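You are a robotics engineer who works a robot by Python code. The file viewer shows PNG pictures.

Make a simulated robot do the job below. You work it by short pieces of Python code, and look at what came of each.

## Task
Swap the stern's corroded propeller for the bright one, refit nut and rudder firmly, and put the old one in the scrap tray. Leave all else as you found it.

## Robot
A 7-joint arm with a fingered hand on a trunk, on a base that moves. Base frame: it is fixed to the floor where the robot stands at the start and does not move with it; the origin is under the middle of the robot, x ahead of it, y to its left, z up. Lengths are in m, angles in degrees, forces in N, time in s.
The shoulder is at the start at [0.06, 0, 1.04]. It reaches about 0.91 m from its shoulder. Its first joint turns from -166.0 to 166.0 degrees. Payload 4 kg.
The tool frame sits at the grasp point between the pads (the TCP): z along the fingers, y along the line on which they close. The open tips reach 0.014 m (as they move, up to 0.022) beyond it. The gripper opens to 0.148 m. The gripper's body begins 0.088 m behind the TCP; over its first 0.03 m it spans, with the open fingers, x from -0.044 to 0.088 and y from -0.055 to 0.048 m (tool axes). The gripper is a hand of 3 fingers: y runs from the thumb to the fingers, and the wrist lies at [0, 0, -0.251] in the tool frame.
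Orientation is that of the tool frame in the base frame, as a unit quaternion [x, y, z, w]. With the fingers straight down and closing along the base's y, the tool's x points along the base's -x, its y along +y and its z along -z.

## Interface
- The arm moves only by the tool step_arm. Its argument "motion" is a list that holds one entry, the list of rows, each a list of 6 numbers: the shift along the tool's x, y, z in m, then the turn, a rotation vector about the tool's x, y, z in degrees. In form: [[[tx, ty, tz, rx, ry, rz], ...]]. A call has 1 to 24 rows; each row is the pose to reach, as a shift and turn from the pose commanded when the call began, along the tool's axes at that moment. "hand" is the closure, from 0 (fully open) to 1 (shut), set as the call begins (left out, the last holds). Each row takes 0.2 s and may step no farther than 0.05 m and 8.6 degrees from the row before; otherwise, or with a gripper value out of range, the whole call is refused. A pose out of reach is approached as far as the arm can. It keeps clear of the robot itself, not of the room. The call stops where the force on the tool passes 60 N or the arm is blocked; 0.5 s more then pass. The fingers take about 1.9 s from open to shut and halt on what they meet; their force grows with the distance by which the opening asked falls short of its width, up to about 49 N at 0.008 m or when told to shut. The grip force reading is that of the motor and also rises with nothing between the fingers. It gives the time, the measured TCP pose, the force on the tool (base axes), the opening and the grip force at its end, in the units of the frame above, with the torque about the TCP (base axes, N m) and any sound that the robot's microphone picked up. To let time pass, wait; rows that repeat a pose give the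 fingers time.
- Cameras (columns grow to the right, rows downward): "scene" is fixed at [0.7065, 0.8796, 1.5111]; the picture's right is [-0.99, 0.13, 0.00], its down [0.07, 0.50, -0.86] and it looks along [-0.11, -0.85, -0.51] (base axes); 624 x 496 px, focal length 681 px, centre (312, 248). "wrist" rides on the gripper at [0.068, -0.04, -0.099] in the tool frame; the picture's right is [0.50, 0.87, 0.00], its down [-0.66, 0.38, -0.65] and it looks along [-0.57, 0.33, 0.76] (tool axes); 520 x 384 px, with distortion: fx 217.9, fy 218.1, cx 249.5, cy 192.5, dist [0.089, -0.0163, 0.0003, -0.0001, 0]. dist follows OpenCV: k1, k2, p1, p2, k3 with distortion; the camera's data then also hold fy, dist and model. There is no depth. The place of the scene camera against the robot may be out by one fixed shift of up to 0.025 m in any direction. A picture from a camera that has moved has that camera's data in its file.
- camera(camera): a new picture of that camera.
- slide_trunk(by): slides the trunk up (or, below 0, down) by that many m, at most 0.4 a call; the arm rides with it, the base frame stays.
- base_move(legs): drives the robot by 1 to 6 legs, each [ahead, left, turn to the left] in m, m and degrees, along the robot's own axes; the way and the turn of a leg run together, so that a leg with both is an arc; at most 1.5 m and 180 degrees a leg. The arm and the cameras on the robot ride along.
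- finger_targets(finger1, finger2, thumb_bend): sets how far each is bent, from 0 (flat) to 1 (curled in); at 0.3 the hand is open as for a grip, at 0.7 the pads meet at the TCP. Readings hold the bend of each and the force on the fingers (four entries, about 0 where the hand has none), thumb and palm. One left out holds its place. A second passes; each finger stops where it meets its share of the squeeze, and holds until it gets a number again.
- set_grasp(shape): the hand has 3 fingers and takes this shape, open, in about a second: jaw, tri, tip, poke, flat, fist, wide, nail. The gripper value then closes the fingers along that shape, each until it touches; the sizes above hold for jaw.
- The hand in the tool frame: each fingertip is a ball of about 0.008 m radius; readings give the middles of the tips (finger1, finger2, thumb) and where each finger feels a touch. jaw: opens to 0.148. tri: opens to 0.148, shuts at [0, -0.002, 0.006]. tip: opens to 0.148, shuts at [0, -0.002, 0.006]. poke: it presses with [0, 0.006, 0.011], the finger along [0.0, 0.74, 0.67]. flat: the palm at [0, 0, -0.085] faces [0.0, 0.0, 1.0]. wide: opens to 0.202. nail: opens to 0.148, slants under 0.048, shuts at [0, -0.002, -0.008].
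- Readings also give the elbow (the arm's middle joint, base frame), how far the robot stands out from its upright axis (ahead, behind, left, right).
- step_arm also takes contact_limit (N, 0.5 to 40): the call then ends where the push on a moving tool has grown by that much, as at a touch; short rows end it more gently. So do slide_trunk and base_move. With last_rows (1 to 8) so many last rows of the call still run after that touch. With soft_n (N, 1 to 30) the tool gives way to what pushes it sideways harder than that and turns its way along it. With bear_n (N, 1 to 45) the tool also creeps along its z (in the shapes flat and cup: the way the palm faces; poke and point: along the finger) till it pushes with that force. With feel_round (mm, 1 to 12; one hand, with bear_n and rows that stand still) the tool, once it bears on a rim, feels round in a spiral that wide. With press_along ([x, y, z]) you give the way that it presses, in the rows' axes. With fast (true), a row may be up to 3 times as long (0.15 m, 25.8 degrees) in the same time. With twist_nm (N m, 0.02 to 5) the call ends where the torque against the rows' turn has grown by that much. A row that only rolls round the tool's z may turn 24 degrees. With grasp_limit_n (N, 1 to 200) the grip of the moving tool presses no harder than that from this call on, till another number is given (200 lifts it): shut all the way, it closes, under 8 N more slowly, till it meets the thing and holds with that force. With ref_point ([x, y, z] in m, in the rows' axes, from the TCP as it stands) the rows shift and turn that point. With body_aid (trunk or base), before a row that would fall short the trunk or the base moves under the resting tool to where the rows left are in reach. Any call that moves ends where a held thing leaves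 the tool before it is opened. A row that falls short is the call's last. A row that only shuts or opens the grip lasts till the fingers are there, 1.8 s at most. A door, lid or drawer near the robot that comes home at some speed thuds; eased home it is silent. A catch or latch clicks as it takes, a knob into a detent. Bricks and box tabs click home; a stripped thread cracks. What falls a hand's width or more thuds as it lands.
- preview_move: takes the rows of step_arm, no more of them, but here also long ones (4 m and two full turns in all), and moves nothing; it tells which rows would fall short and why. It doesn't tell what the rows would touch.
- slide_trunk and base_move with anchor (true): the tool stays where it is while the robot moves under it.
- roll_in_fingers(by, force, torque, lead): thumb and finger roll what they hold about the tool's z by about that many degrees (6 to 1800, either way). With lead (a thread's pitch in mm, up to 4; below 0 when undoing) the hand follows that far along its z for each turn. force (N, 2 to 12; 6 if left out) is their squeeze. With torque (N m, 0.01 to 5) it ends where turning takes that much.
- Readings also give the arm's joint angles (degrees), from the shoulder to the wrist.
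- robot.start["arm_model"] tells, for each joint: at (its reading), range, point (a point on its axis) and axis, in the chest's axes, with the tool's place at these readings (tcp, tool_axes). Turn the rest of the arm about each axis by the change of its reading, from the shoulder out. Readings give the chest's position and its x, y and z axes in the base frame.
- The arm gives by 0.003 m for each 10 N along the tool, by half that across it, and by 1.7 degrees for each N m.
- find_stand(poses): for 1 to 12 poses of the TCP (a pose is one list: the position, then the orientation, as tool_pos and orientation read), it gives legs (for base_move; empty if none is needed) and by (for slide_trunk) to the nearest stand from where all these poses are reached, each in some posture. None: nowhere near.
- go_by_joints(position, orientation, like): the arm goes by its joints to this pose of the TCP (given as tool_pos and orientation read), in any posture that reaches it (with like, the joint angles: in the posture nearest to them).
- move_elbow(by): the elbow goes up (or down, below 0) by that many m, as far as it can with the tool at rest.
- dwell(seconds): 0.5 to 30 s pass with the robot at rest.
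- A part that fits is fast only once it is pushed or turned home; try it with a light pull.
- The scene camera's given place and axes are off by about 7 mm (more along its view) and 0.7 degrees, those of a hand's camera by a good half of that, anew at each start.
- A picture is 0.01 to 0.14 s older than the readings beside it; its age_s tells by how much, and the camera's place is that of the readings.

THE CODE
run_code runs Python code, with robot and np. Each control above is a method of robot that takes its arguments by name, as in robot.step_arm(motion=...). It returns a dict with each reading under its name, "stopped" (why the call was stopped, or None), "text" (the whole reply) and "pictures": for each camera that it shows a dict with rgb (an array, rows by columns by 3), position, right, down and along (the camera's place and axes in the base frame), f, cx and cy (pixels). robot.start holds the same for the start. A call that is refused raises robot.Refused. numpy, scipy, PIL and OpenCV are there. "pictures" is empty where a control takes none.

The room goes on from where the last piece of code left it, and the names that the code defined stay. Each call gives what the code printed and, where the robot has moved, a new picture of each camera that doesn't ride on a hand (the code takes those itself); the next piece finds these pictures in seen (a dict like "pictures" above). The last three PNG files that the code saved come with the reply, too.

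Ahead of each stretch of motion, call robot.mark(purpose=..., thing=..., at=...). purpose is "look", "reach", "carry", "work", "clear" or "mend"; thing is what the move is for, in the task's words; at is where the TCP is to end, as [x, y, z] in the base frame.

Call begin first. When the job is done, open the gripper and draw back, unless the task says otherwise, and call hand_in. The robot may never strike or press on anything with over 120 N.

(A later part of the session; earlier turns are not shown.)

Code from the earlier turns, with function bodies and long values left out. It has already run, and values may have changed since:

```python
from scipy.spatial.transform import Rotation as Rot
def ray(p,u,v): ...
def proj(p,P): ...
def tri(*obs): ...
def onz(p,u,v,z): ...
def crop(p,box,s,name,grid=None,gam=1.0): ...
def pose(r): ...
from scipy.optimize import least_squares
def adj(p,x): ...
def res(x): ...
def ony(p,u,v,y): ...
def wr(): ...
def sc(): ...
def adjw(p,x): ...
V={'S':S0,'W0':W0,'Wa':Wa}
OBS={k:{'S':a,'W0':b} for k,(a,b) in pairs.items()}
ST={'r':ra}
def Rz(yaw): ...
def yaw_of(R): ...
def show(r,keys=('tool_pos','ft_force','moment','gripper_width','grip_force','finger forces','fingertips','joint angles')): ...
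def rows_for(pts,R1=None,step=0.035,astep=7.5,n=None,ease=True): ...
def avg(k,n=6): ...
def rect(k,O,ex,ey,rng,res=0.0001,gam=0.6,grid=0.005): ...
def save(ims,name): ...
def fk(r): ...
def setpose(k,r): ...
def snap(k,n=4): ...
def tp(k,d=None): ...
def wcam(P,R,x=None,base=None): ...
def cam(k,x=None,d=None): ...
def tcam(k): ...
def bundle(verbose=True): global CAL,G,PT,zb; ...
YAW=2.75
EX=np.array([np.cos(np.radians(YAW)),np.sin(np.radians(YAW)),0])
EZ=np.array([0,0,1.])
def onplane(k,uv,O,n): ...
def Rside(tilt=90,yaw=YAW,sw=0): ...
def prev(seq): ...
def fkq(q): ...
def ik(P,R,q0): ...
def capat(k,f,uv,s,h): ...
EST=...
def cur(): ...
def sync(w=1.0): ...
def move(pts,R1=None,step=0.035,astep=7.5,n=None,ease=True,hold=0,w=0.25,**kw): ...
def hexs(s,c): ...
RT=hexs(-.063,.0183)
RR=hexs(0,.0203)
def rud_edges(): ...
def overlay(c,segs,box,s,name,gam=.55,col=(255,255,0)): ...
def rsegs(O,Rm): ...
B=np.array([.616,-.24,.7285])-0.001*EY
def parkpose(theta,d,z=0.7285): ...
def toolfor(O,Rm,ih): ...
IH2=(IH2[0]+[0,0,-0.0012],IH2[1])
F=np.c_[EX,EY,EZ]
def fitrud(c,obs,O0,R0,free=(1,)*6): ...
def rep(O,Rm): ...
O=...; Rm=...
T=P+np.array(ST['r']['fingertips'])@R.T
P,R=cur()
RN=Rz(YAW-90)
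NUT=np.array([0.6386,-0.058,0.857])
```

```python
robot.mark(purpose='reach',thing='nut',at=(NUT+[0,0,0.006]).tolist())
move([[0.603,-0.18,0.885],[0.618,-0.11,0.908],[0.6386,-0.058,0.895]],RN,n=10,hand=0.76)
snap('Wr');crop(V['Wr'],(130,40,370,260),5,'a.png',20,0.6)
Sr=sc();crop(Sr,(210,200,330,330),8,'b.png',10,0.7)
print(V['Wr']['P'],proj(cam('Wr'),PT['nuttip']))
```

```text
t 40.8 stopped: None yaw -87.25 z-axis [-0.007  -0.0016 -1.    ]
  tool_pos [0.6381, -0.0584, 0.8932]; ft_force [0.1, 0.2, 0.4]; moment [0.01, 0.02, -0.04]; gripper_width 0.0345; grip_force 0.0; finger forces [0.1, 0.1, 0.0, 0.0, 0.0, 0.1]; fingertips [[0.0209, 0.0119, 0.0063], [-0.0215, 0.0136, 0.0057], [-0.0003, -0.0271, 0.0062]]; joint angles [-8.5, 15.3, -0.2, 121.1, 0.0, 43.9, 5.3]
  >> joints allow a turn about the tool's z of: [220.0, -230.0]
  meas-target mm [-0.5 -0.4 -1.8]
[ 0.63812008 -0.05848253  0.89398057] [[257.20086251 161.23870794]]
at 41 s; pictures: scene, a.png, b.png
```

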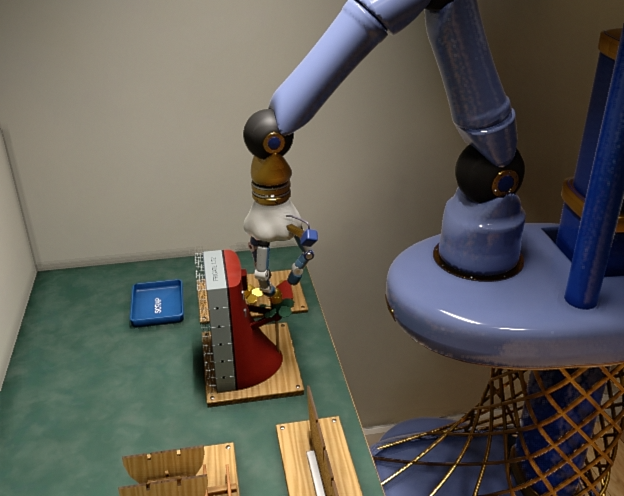

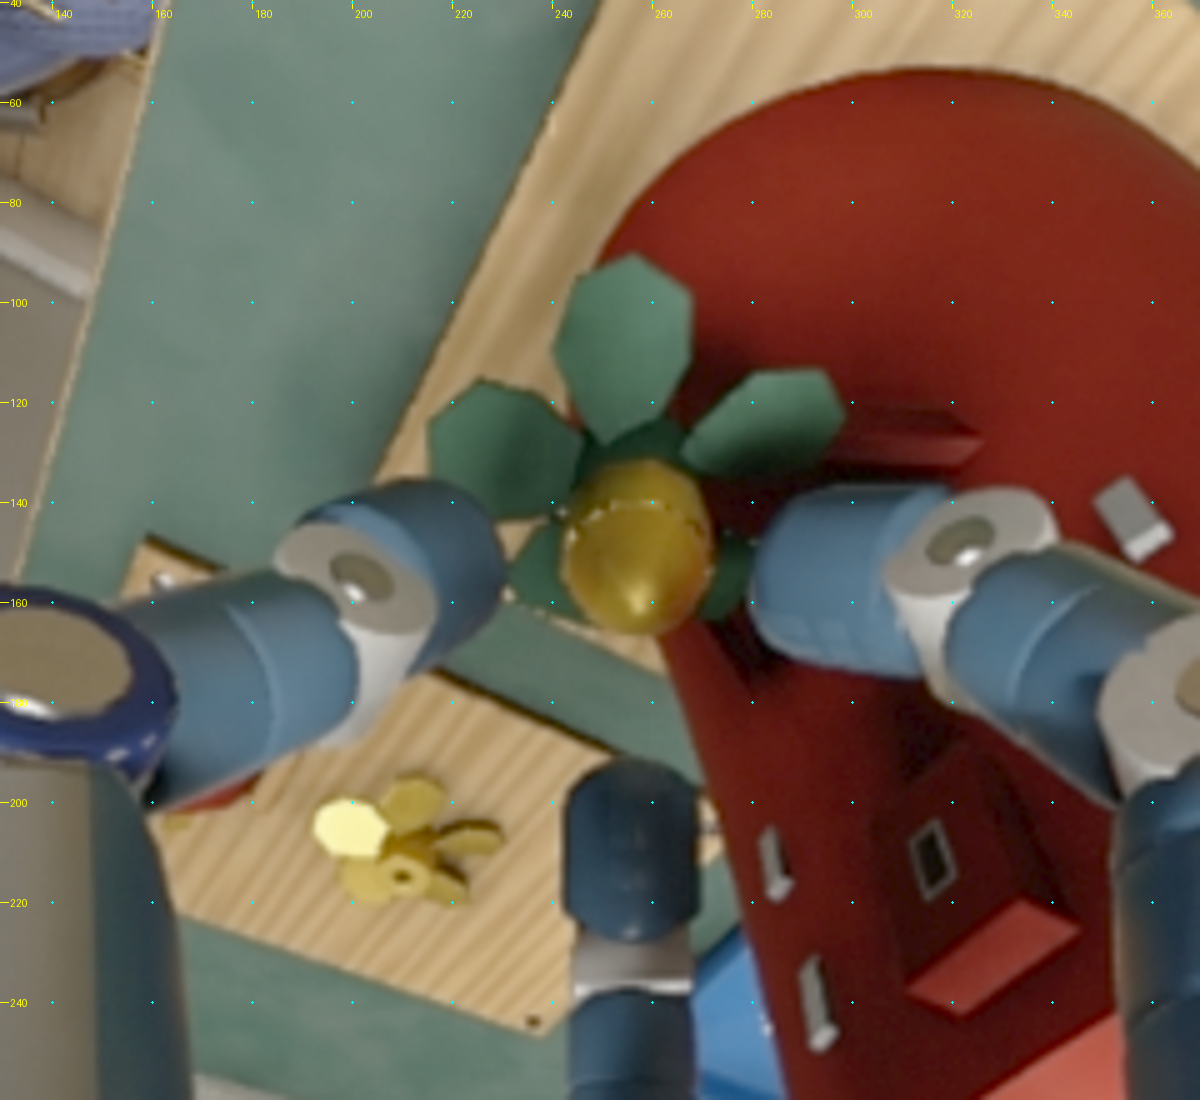

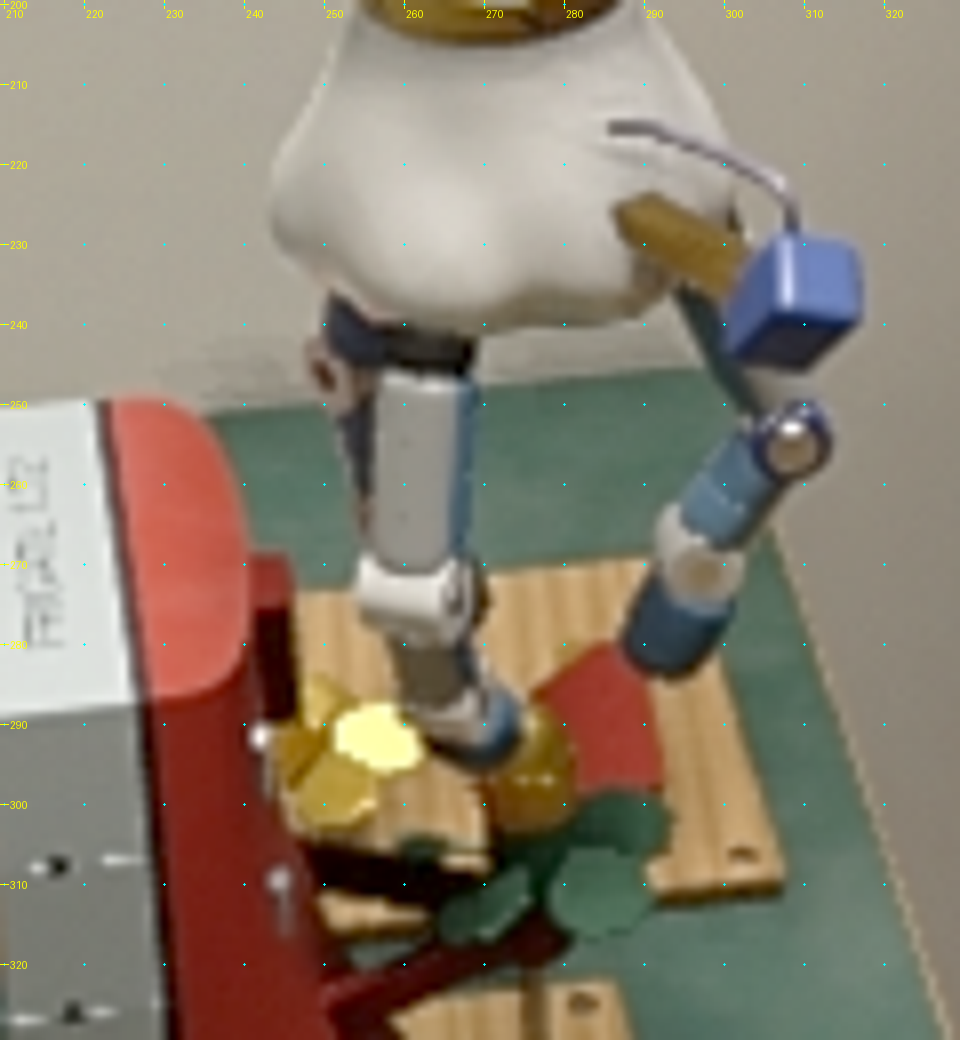

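```python
OBS['nuttip']['Wr']=(257.3,161.3);OBS['newhole']['Wr']=(210,214.8);OBS['parts FR']['Wr']=(236.2,243.8)
OBS['sockL']['Wr']=(334,219.3);OBS['sockR']['Wr']=(310.3,238);OBS['sockLb']['Wr']=(346,225.3);OBS['sockRb']['Wr']=(321.6,243)
OBS['slot']={'Wr':(316.2,211.5),'Wm':(214.9,219.6)}
OBS['parts NL']['Wq']=(232.3,94.8);OBS['stern NR']['Wq']=(309.7,65.3);OBS['parts FL']['Wq']=(366,174.8);OBS['parts FR']['Wq']=(298.8,230.8);OBS['newhole']['Wq']=(282.4,187.2)
bundle(False)
for k in('nuttip','newhole','slot','sockL','sockR'):print(k,PT[k].round(4),{v:(proj(cam(v),PT[k])[0]-uv).round(1).tolist() for v,uv in OBS[k].items()})
NUT=np.r_[PT['nuttip'][:2],0.8565]
save([rect('Wr',np.r_[NUT[:2],0.838],[1,0,0],[0,1,0],(-.04,.04,-.04,.04),res=.00012,gam=.6),rect('Wq',np.r_[PT['newhole'][:2],0.735],[1,0,0],[0,1,0],(-.04,.04,-.04,.04),res=.00012,gam=.9)],'c.png')
EST['P']=(tp('Wr')[0]+EST['P'])/2;sync(0.0);EST['R']=Rot.from_matrix([EST['R'],tp('Wr')[1]]).mean().as_matrix()
robot.mark(purpose='reach',thing='nut',at=(NUT+[0,0,0.006]).tolist())
move(NUT+[0,0,0.006],RN,step=0.012)
snap('Ws')
robot.mark(purpose='work',thing='nut',at=(NUT+[0,0,0.006]).tolist())
r=show(robot.roll_in_fingers(by=-30,force=10));print(r['text'])
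snap('Wt');crop(V['Wt'],(180,100,330,240),7,'a.png',10,0.6);crop(V['Ws'],(180,100,330,240),7,'b.png',10,0.6)
```

```text
CAL [-0.0052  0.0071 -0.0059 -0.001  -0.0051 -0.0057 -0.0044  0.0008 -0.0064 -0.0107  0.0013 -0.01  ] zb 0.7286 cost 97.6 sd [0.0003 0.0005 0.0005 0.0015 0.0014 0.0011 0.0007] G [ 0.0666 -0.0466  0.0084  0.0784 -0.0148  0.0079  0.006 ]
nuttip [ 0.6382 -0.0577  0.8739] {'S': [0.1, -0.1], 'Wb': [0.4, 0.0], 'Wc': [-0.2, -0.5], 'We': [-0.0, 0.5], 'Wr': [-0.1, 0.1]}
newhole [ 0.6822 -0.2597  0.7454] {'Wa': [0.2, -0.2], 'Wb': [-0.1, -0.3], 'Wn': [0.2, -0.1], 'Wr': [-0.1, 0.3], 'Wq': [0.2, 0.1]}
slot [ 0.685  -0.0569  0.8961] {'Wr': [-0.1, -0.1], 'Wm': [-0.1, 0.1]}
sockL [ 0.6842 -0.0462  0.9113] {'S': [-0.2, -0.7], 'Wa': [0.4, -0.0], 'Wb': [0.2, -0.3], 'Wi': [0.2, 0.0], 'Wm': [-0.3, -0.3], 'Wr': [0.1, 0.1]}
sockR [ 0.685  -0.0669  0.9113] {'Wa': [-0.2, -0.3], 'Wb': [-0.3, -0.1], 'Wm': [-0.0, 0.7], 'Wr': [-0.1, -0.4]}
t 42.0 stopped: None yaw -87.24 z-axis [-0.0071  0.0012 -1.    ]
  tool_pos [0.6395, -0.0581, 0.8617]; ft_force [-0.1, -1.0, -0.1]; moment [0.02, -0.02, -0.04]; gripper_width 0.0343; grip_force 0.1; finger forces [0.0, 0.0, 0.1, 0.1, 0.0, 0.0]; fingertips [[0.0227, 0.0121, 0.006], [-0.0219, 0.0134, 0.0057], [-0.0002, -0.0258, 0.0056]]; joint angles [-8.5, 19.2, -0.2, 122.4, 0.1, 38.6, 5.2]
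  >> joints allow a turn about the tool's z of: [220.0, -230.0]
  meas-target mm [ 1.3 -0.4 -0.8]
t 54.3 stopped: None yaw -87.08 z-axis [ 0.0028  0.0001 -1.    ]
  tool_pos [0.6381, -0.0586, 0.8639]; ft_force [0.5, 0.9, 0.3]; moment [0.02, 0.01, 0.0]; gripper_width 0.0233; grip_force 0.0; finger forces [0.1, 0.1, 0.0, 0.1, 0.0, 0.0]; fingertips [[0.0174, 0.0102, 0.0069], [-0.0193, 0.01, 0.006], [-0.0002, -0.0197, 0.006]]; joint angles [-8.5, 19.0, -0.1, 122.8, 0.0, 38.2, 5.3]
  >> mean force: [-0.43, -0.14, -0.49]
  >> fingers rolled: -30.0
  >> strokes: 1
time_s: 54.3
tool_pos: [0.6381, -0.0586, 0.8639]
orientation: [0.689, 0.725, 0.001, 0.001]
ft_force: [0.5, 0.9, 0.3]
mean force: [-0.43, -0.14, -0.49]
moment: [0.02, 0.01, 0.0]
gripper_width: 0.0233
grip_force: 0.0
shape: tip
bend: [0.64, 0.63, 0.63]
finger forces: [0.1, 0.1, 0.0, 0.1, 0.0, 0.0]
fingertips: [[0.0174, 0.0102, 0.0069], [-0.0193, 0.01, 0.006], [-0.0002, -0.0197, 0.006]]
joint angles: [-8.5, 19.0, -0.1, 122.8, 0.0, 38.2, 5.3]
elbow: [0.4099, -0.0902, 1.3464]
trunk travel left (down, up): [-0.474, 0.116]
robot x, y, heading: [0.2123, -0.1139, -0.1]
stands out: [0.479, 0.35, 0.318, 0.32]
chest position: [0.2078, -0.1119, 1.0395]
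chest axes: [[1.0, -0.0034, -0.0001], [0.0034, 1.0, -0.0001], [0.0001, 0.0001, 1.0]]
fingers rolled: -30.0
strokes: 1
at 54 s; pictures: scene, c.png, a.png, b.png
```

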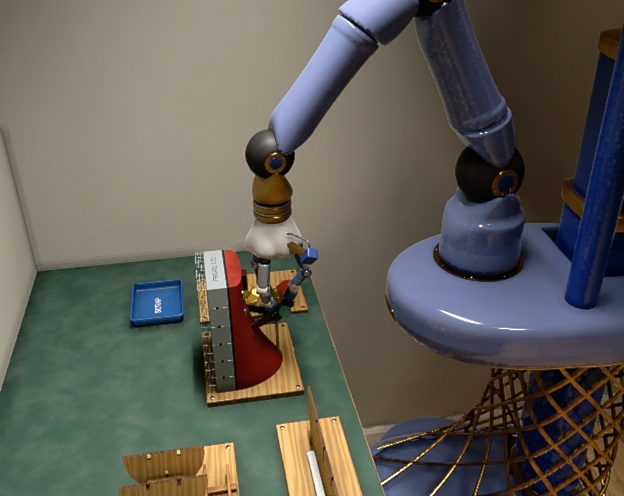

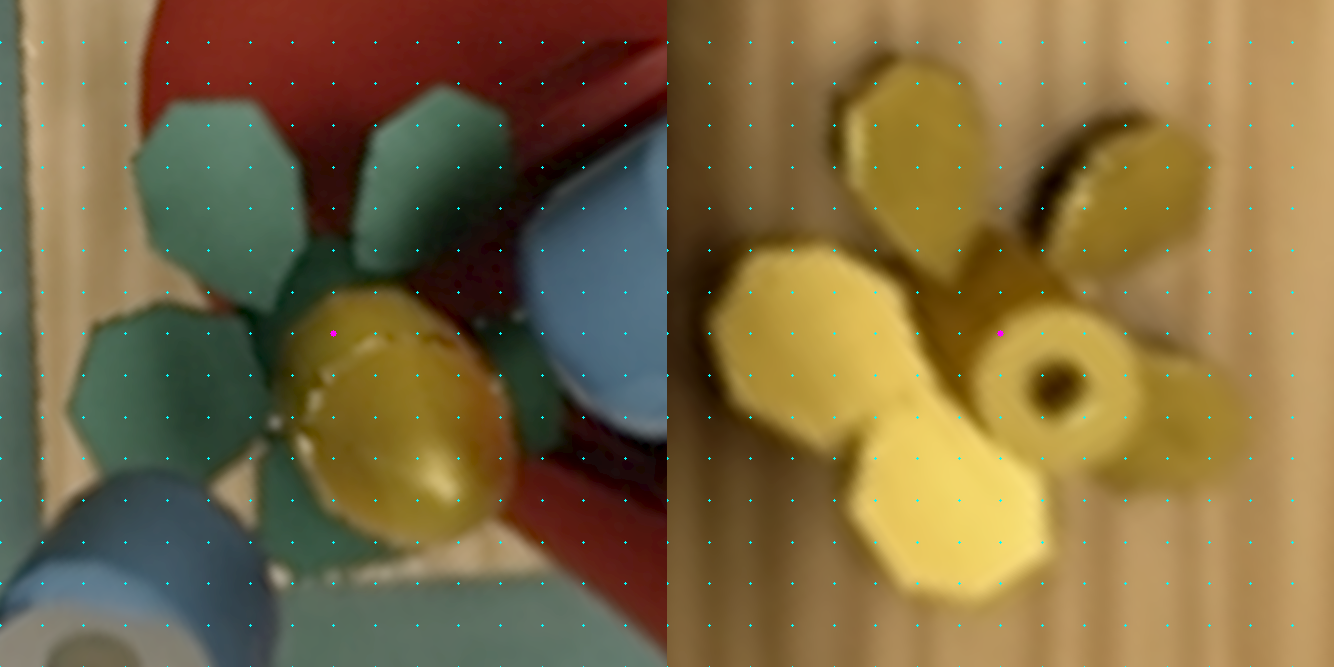

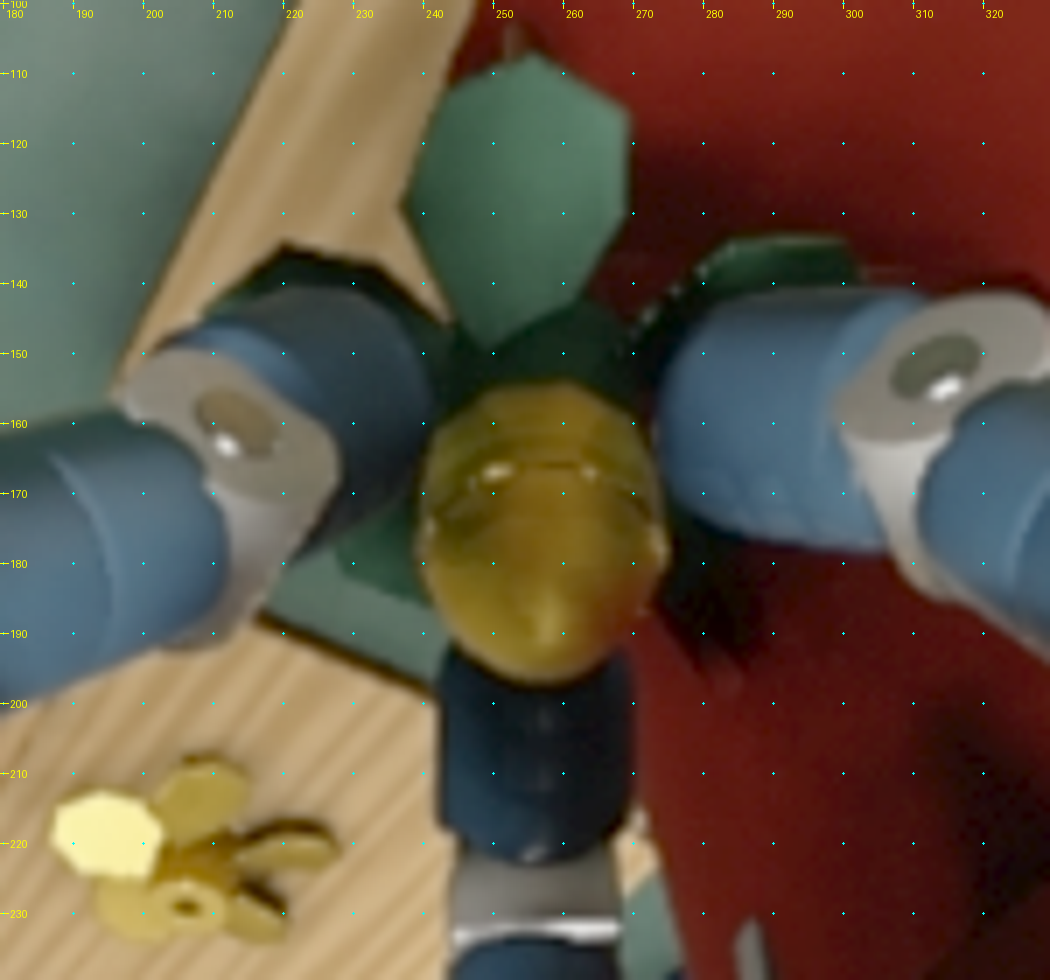

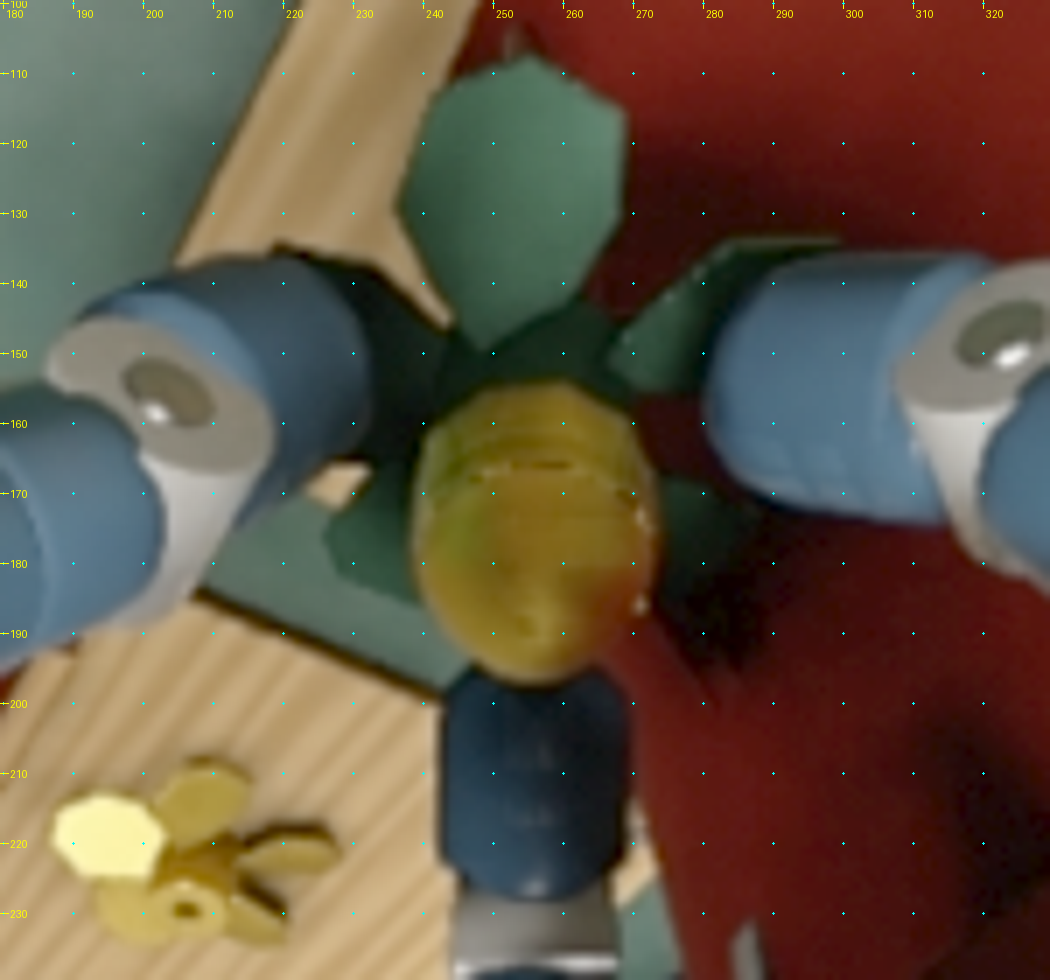

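```python
sync(0.5)
robot.mark(purpose='work',thing='nut',at=(NUT+[0,0,0.0075]).tolist())
r=show(robot.roll_in_fingers(by=-360,force=8,torque=0.08,lead=-1.5))
snap('Wu');crop(V['Wu'],(180,100,330,240),7,'a.png',10,0.6);print(V['Wu']['P'],V['Wt']['P'])
Su=sc();crop(Su,(230,260,320,330),10,'b.png',10,0.7)
```

```text
t 68.0 stopped: the twist at the wrist rose to the torque asked for yaw -54.26 z-axis [-0.0009 -0.0018 -1.    ]
  tool_pos [0.6373, -0.058, 0.8627]; ft_force [0.6, -0.3, 0.0]; moment [0.03, 0.01, 0.0]; gripper_width 0.026; grip_force 0.2; finger forces [0.1, 0.0, 0.0, 0.0, 0.0, 0.0]; fingertips [[0.0177, 0.0114, 0.0064], [-0.018, 0.0105, 0.0065], [0.0007, -0.0205, 0.0054]]; joint angles [-2.5, 19.1, 6.9, 122.9, -3.8, 38.2, -23.9]
  >> mean force: [-0.37, 0.43, -0.05]
  >> fingers rolled: -28.0
  >> strokes: 2
  >> stopped: the twist at the wrist rose to the torque asked for
[ 0.63711725 -0.05760571  0.86257652] [ 0.63820504 -0.05868368  0.86320889]
at 68 s; pictures: scene, a.png, b.png
```

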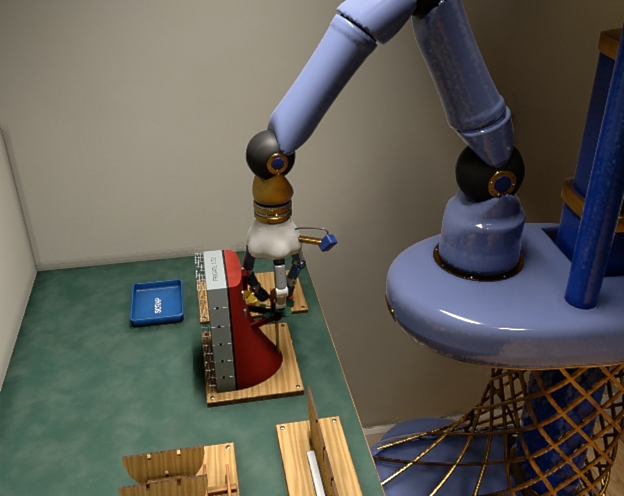

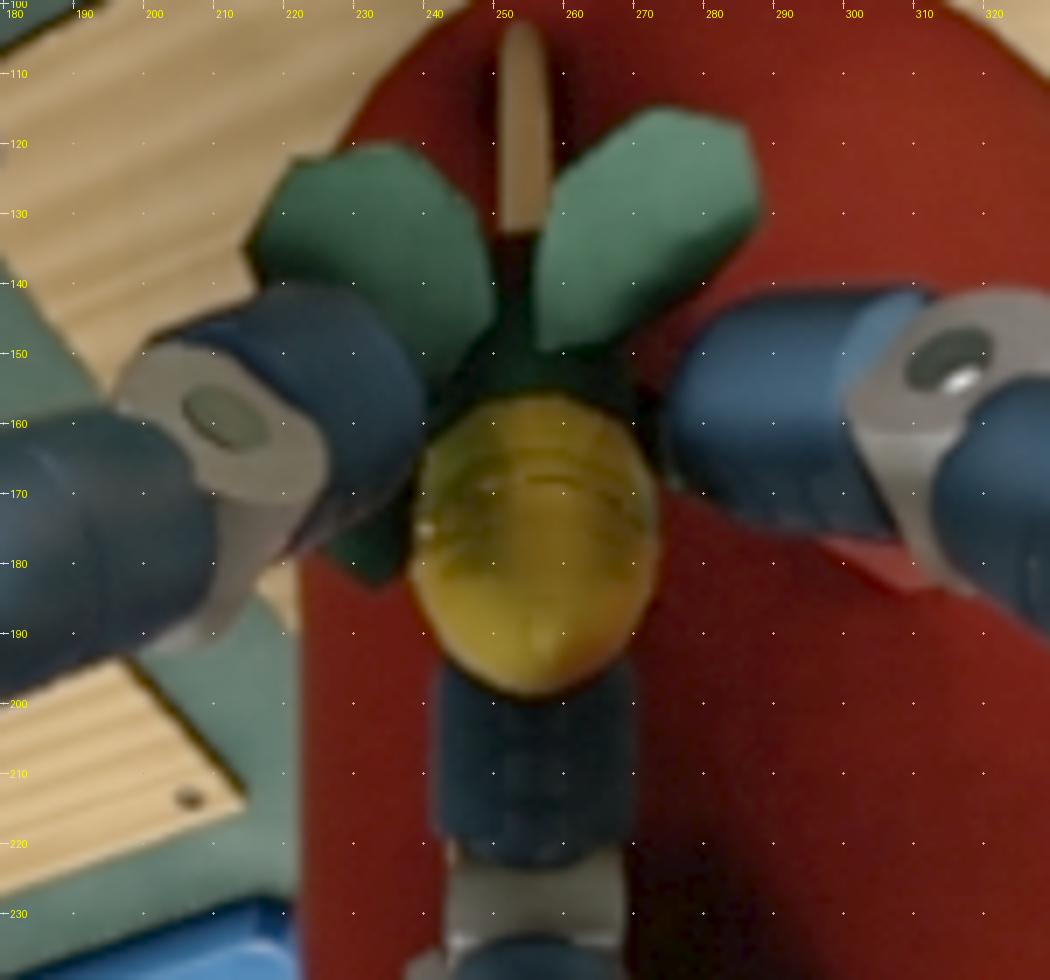

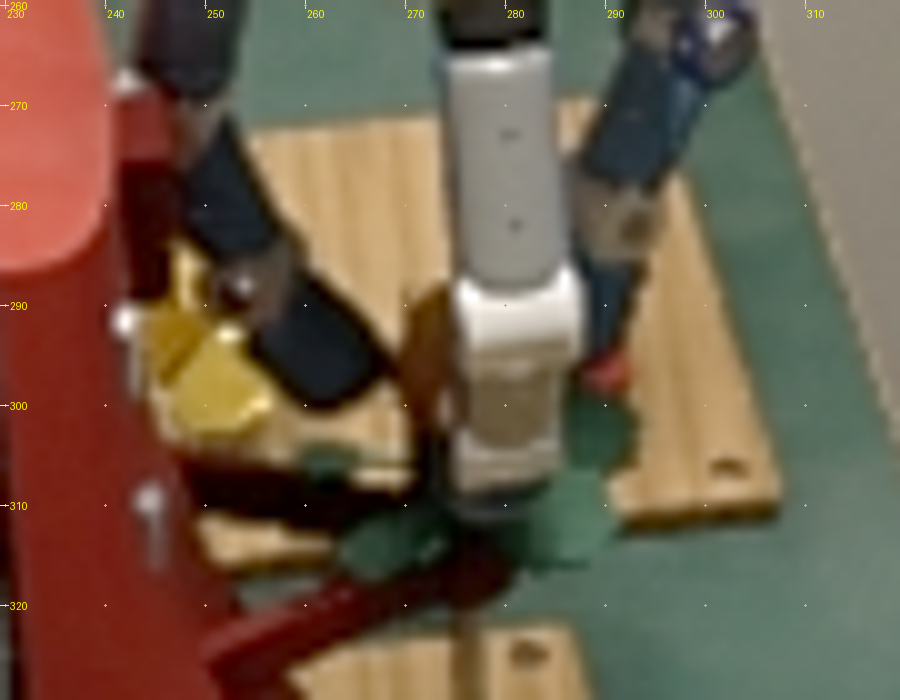

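```python
EST['P']=tp('Wu')[0].copy();EST['R']=tp('Wu')[1].copy()
YC=YAW-90
def quiet(r,tag):
    ST['r']=r;T=np.array(r['fingertips'])
    ex=[l for l in r['text'].split('\n') if l.startswith(('heard','stopped'))]
    print(tag,'t',r['time_s'],'yaw',round(yaw_of(pose(r)[1])-YC,1),'pos',r['tool_pos'],'F',r.get('mean force',r['ft_force']),'M',r['moment'],'w',r['gripper_width'],'ff',[r['finger forces'][i] for i in(0,1,4)],'c',(T.mean(0)*1000).round(1),ex)
    return r
def go(P1,R1,n,hold=0,tag='',pre=0,**kw):
    P0,R0=cur();rv=Rot.from_matrix(R0.T@R1).as_rotvec(degrees=True);d=R0.T@(np.array(P1)-P0)
    rows=[[0.]*6]*pre+[list(map(float,np.r_[d,rv]*(i+1)/n)) for i in range(n)];rows+=[rows[-1]]*hold
    r=quiet(robot.step_arm(motion=[rows],**kw),tag)
    EST['P']=np.array(P1,float);EST['R']=R1
    if r['stopped']: sync(1.0)
    return r
def grip(h,tag='grip',**kw): return quiet(robot.step_arm(motion=[[[0.]*6]],hand=h,**kw),tag)
NP=NUT+[0,0,0.0062]
robot.mark(purpose='work',thing='nut',at=NP.tolist())
go(NP,Rz(YC-26),8,tag='back')
grip(1.0,grasp_limit_n=14);print(ST['r']['text'])
go(NP,Rz(YC+26),5,tag='turn',twist_nm=0.3)
snap('Wv');crop(V['Wv'],(180,100,330,240),7,'a.png',10,0.6)
Sv=sc();crop(Sv,(230,260,320,330),10,'b.png',10,0.7)
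```

```text
back t 70.1 yaw -26.0 pos [0.639, -0.0565, 0.8625] F [0.3, -0.1, -0.2] M [-0.01, -0.02, 0.03] w 0.026 ff [0.1, 0.1, 0.0] c [0.1 0.5 6.1] []
grip t 71.0 yaw -25.8 pos [0.6391, -0.057, 0.8621] F [-0.11, -0.25, 0.19] M [0.0, -0.04, 0.05] w 0.0179 ff [7.8, 8.6, 7.4] c [-0.4  0.2  5.5] []
time_s: 71.0
tool_pos: [0.6391, -0.057, 0.8621]
orientation: [0.834, 0.552, -0.002, -0.001]
ft_force: [-0.2, -1.0, 0.6]
mean force: [-0.11, -0.25, 0.19]
moment: [0.0, -0.04, 0.05]
gripper_width: 0.0179
grip_force: 10.0
shape: tip
bend: [0.66, 0.65, 0.65]
finger forces: [7.8, 8.6, 0.1, 0.1, 7.4, 0.0]
fingertips: [[0.0136, 0.0084, 0.006], [-0.0146, 0.0084, 0.0059], [-0.0003, -0.0161, 0.0045]]
touch: [[0.0092, 0.005, 0.0069], [-0.0109, 0.0066, 0.0056], [0.0011, -0.0112, 0.0049]]
joint angles: [-13.1, 19.3, -5.3, 122.6, 2.9, 38.4, 28.6]
elbow: [0.4134, -0.0849, 1.3418]
joints allow a turn about the tool's z of: [200.0, -260.0]
trunk travel left (down, up): [-0.474, 0.116]
robot x, y, heading: [0.2123, -0.1139, -0.1]
stands out: [0.482, 0.35, 0.318, 0.32]
chest position: [0.2079, -0.112, 1.0394]
chest axes: [[1.0, -0.0034, -0.0001], [0.0034, 1.0, 0.0], [0.0001, 0.0, 1.0]]
turn t 72.5 yaw 25.6 pos [0.6386, -0.0594, 0.8627] F [1.0, -2.8, 0.1] M [0.0, 0.06, -0.21] w 0.0179 ff [14.7, 11.8, 13.8] c [-1.5 -0.1  4.8] []
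at 72 s; pictures: scene, a.png, b.png
```

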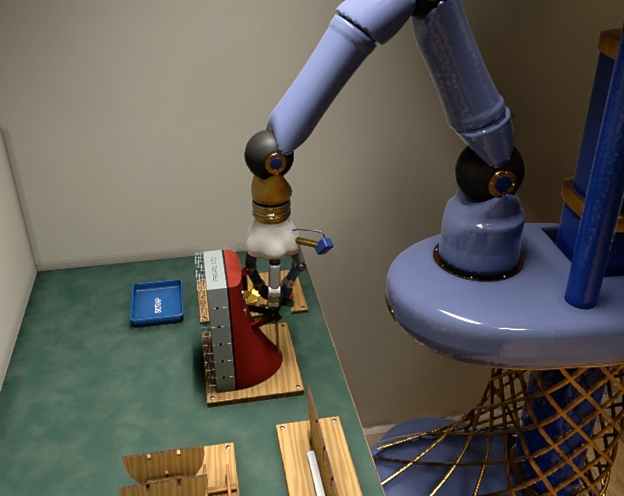

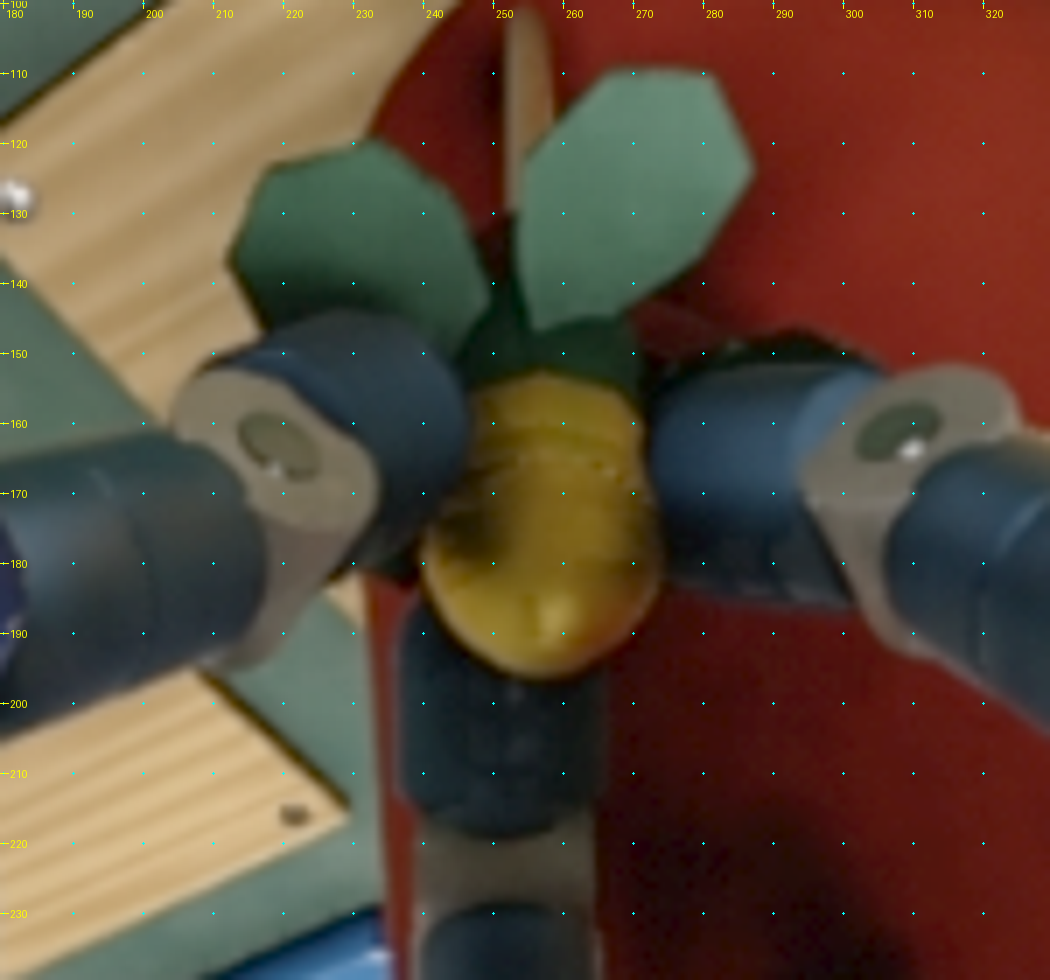

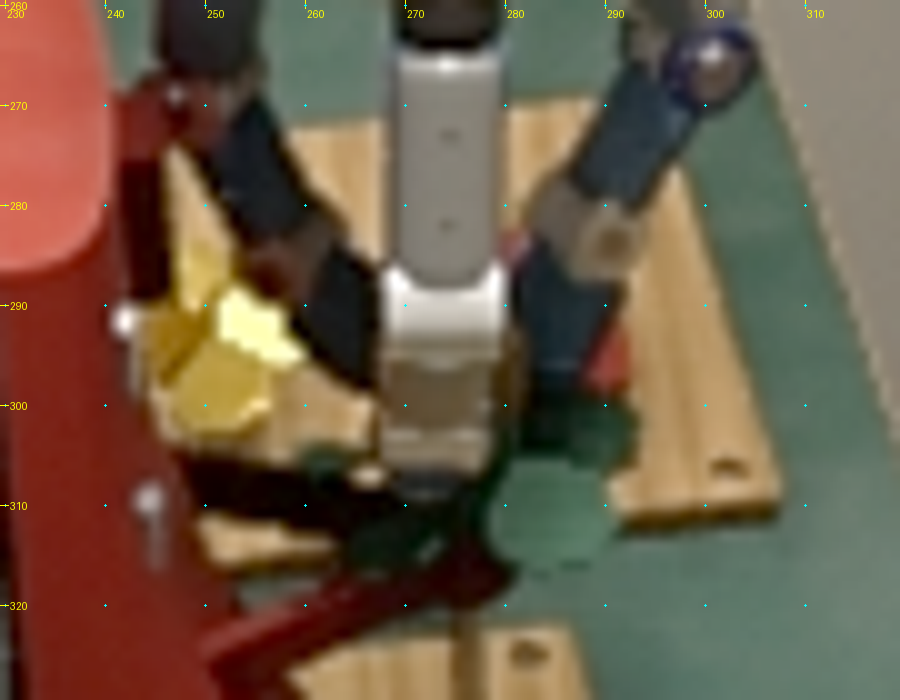

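```python
r=ST['r'];print(r['text'])
T=np.array(r['fingertips']);c=T.mean(0)
print(np.degrees(np.arctan2(T[:,1]-c[1],T[:,0]-c[0])),np.linalg.norm((T-c)[:,:2],axis=1))
save([rect(k,np.r_[NUT[:2],0.838],[1,0,0],[0,1,0],(-.04,.04,-.04,.04),res=.00015,gam=.6) for k in('Ws','Wv')],'a.png')
```

```text
time_s: 72.5
tool_pos: [0.6386, -0.0594, 0.8627]
orientation: [0.513, 0.859, 0.0, 0.001]
ft_force: [1.0, -2.8, 0.1]
moment: [0.0, 0.06, -0.21]
gripper_width: 0.0179
grip_force: 14.0
shape: tip
bend: [0.67, 0.67, 0.65]
finger forces: [14.7, 11.8, 0.0, 0.1, 13.8, 0.0]
fingertips: [[0.0096, 0.0117, 0.005], [-0.0138, 0.004, 0.0049], [-0.0003, -0.0161, 0.0045]]
touch: [[0.0081, 0.0087, 0.0051], [-0.0083, 0.0028, 0.0052], [-0.0005, -0.0107, 0.005]]
joint angles: [-3.5, 19.3, 5.4, 122.7, -3.1, 38.2, -17.4]
elbow: [0.4105, -0.1, 1.3449]
joints allow a turn about the tool's z of: [250.0, -210.0]
trunk travel left (down, up): [-0.474, 0.116]
robot x, y, heading: [0.2124, -0.1139, -0.1]
stands out: [0.483, 0.35, 0.318, 0.32]
chest position: [0.2079, -0.112, 1.0395]
chest axes: [[1.0, -0.0034, -0.0002], [0.0034, 1.0, 0.0001], [0.0002, -0.0001, 1.0]]
[ 46.83150841 161.42541917 -85.7019258 ] [0.0162246  0.01297592 0.0160117 ]
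at 72 s; pictures: a.png
```

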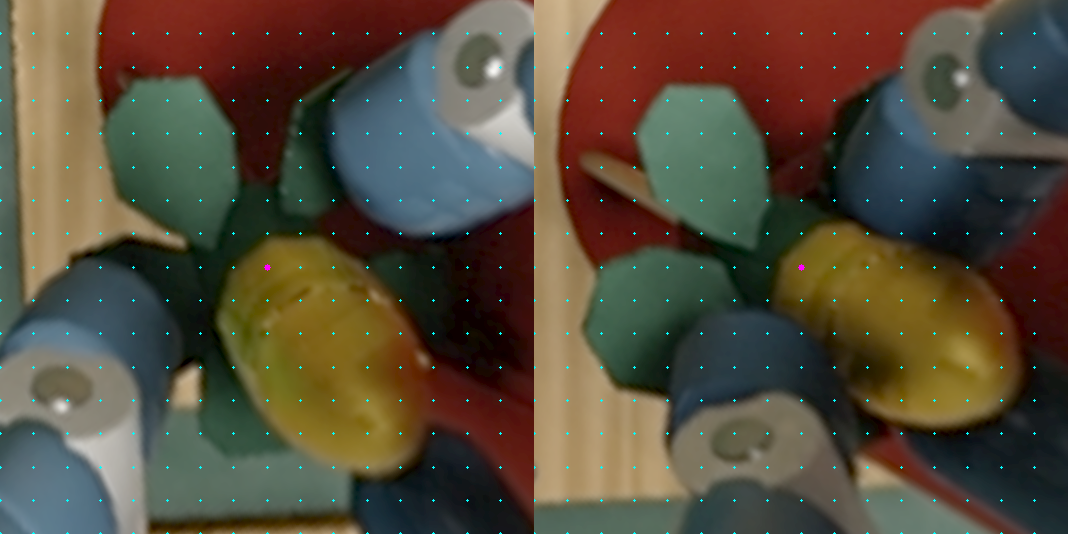

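```python
robot.mark(purpose='work',thing='nut',at=NP.tolist())
grip(0.83,'open')
go(NP,Rz(YC-29),4,tag='back')
grip(1.0,grasp_limit_n=45);print(ST['r']['fingertips'])
go(NP,Rz(YC+29),8,tag='turn',twist_nm=0.55);print(ST['r']['fingertips'],ST['r'].get('touch'))
snap('Ww');crop(V['Ww'],(180,100,330,240),7,'a.png',10,0.6)
Sw=sc();crop(Sw,(230,260,320,330),10,'b.png',10,0.7)
```

```text
open t 73.7 yaw 25.9 pos [0.6396, -0.0577, 0.8626] F [0.09, -1.5, -0.73] M [0.0, -0.02, 0.02] w 0.0257 ff [0.0, 0.1, 0.1] c [-0.9  0.3  4.9] []
back t 74.9 yaw -29.2 pos [0.6392, -0.0575, 0.8628] F [0.2, -0.8, 0.5] M [-0.01, 0.01, 0.0] w 0.0243 ff [0.1, 0.6, 0.1] c [-1.7  0.3  5.1] []
grip t 75.6 yaw -28.7 pos [0.6389, -0.0586, 0.8634] F [0.18, 0.24, 0.15] M [0.01, 0.01, 0.0] w 0.0179 ff [13.0, 11.7, 12.7] c [-0.6 -0.1  5.8] []
[[0.0125, 0.0083, 0.0059], [-0.0142, 0.0074, 0.0049], [-0.0001, -0.0161, 0.0066]]
turn t 77.7 yaw 28.7 pos [0.6357, -0.0649, 0.8641] F [-7.8, -15.6, 4.1] M [-0.01, 0.04, 0.02] w 0.0083 ff [0.1, 0.0, 43.3] c [-8.2 -5.4 -2.2] []
[[-0.0154, 0.0042, -0.0087], [-0.0089, -0.0103, -0.0019], [-0.0003, -0.0101, 0.004]] [None, None, [-0.0005, -0.0084, 0.002]]
at 78 s; pictures: scene, a.png, b.png
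```

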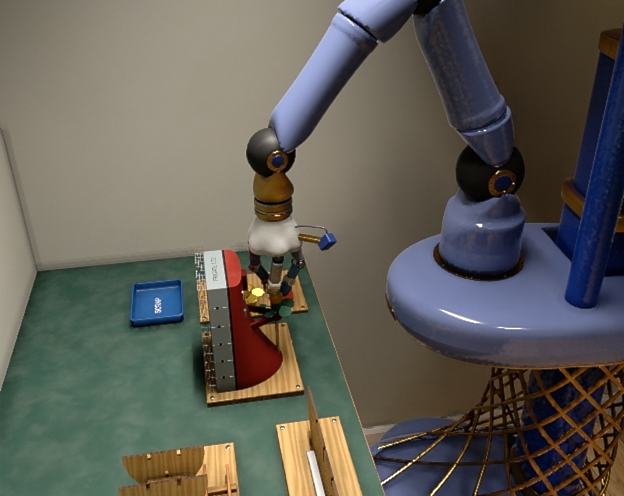

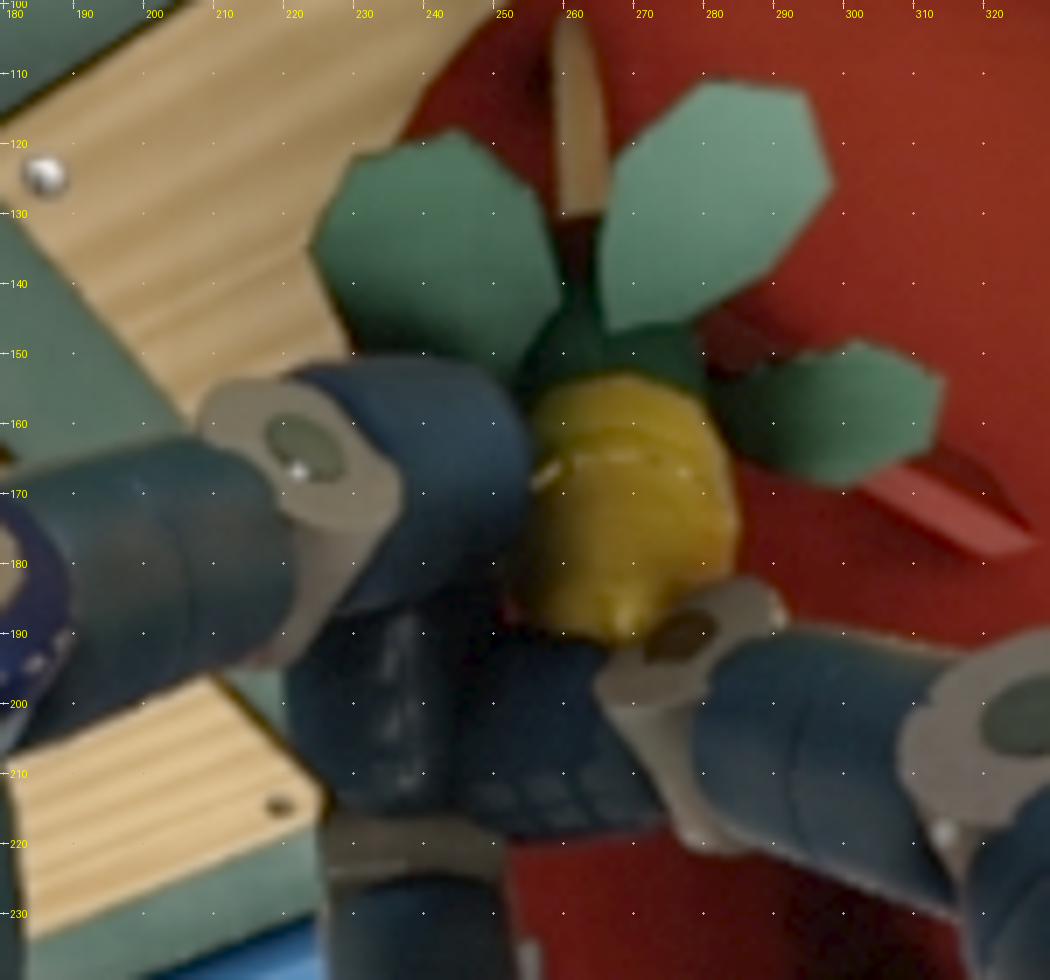

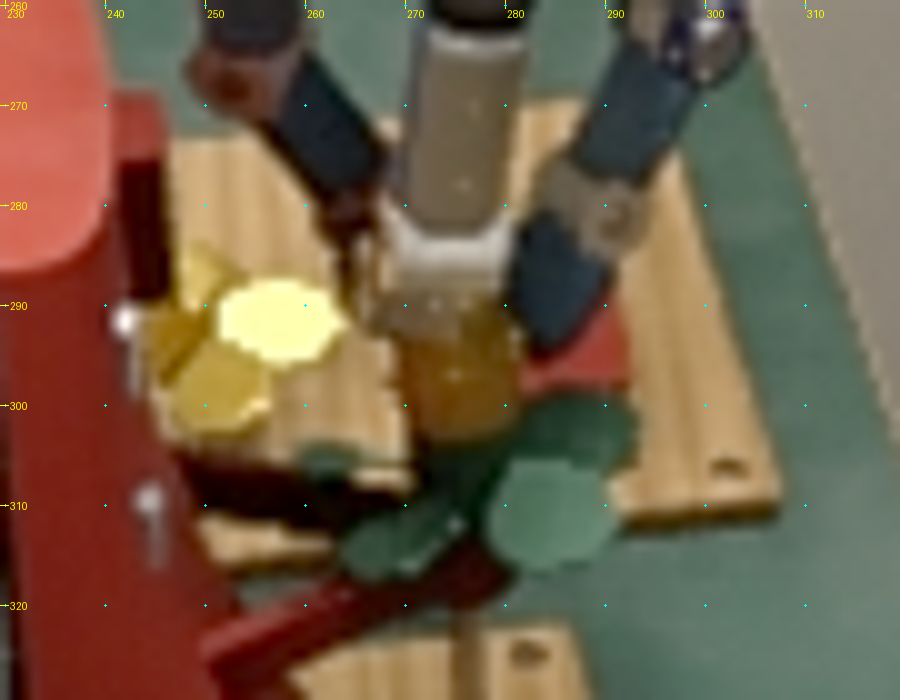

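```python
robot.mark(purpose='mend',thing='nut',at=(NP+[0,0,0.022]).tolist())
quiet(robot.finger_targets(thumb_bend=0.6),'thumb');print(ST['r']['fingertips'])
go(NP+[0,0,0.02],Rz(YC+20),2,tag='up')
go(NP+[0,0,0.022],Rz(YC-29),7,tag='back',hand=0.77,grasp_limit_n=14);print(ST['r']['text'])
snap('Wx');crop(V['Wx'],(180,80,330,220),7,'a.png',10,0.6)
Sx=sc();crop(Sx,(230,260,320,330),10,'b.png',10,0.7)
```

```text
thumb t 79.0 yaw 29.0 pos [0.639, -0.0579, 0.8638] F [-1.02, -4.73, 1.46] M [-0.02, 0.01, 0.01] w 0.023 ff [0.1, 0.0, 0.0] c [  1.6 -18.9 -21.6] []
[[-0.0264, -0.0118, -0.0234], [0.0311, -0.0221, -0.0445], [0.0002, -0.0229, 0.003]]
up t 79.9 yaw 20.0 pos [0.6398, -0.0582, 0.8828] F [-0.2, -0.4, 0.6] M [0.03, 0.01, 0.0] w 0.0258 ff [0.1, 0.1, 0.0] c [  1.5 -20.  -21.1] []
back t 81.6 yaw -29.0 pos [0.6386, -0.0586, 0.884] F [0.7, 0.7, -0.3] M [0.03, 0.05, 0.02] w 0.035 ff [0.0, 0.1, 0.0] c [0.2 0.2 5.8] []
time_s: 81.6
tool_pos: [0.6386, -0.0586, 0.884]
orientation: [0.849, 0.528, -0.001, -0.001]
ft_force: [0.7, 0.7, -0.3]
moment: [0.03, 0.05, 0.02]
gripper_width: 0.035
grip_force: 0.1
shape: tip
bend: [0.61, 0.61, 0.6]
finger forces: [0.0, 0.1, 0.0, 0.1, 0.0, 0.0]
fingertips: [[0.0225, 0.0138, 0.0062], [-0.0218, 0.0123, 0.0062], [-0.0001, -0.0255, 0.005]]
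joint angles: [-12.0, 16.5, -4.2, 121.6, 1.9, 42.1, 32.7]
elbow: [0.3969, -0.0863, 1.3544]
joints allow a turn about the tool's z of: [190.0, -260.0]
trunk travel left (down, up): [-0.474, 0.116]
robot x, y, heading: [0.2123, -0.1139, -0.1]
stands out: [0.489, 0.35, 0.318, 0.32]
chest position: [0.2092, -0.1113, 1.0387]
chest axes: [[1.0, -0.0034, -0.0001], [0.0034, 1.0, -0.0001], [0.0001, 0.0001, 1.0]]
at 82 s; pictures: scene, a.png, b.png
```

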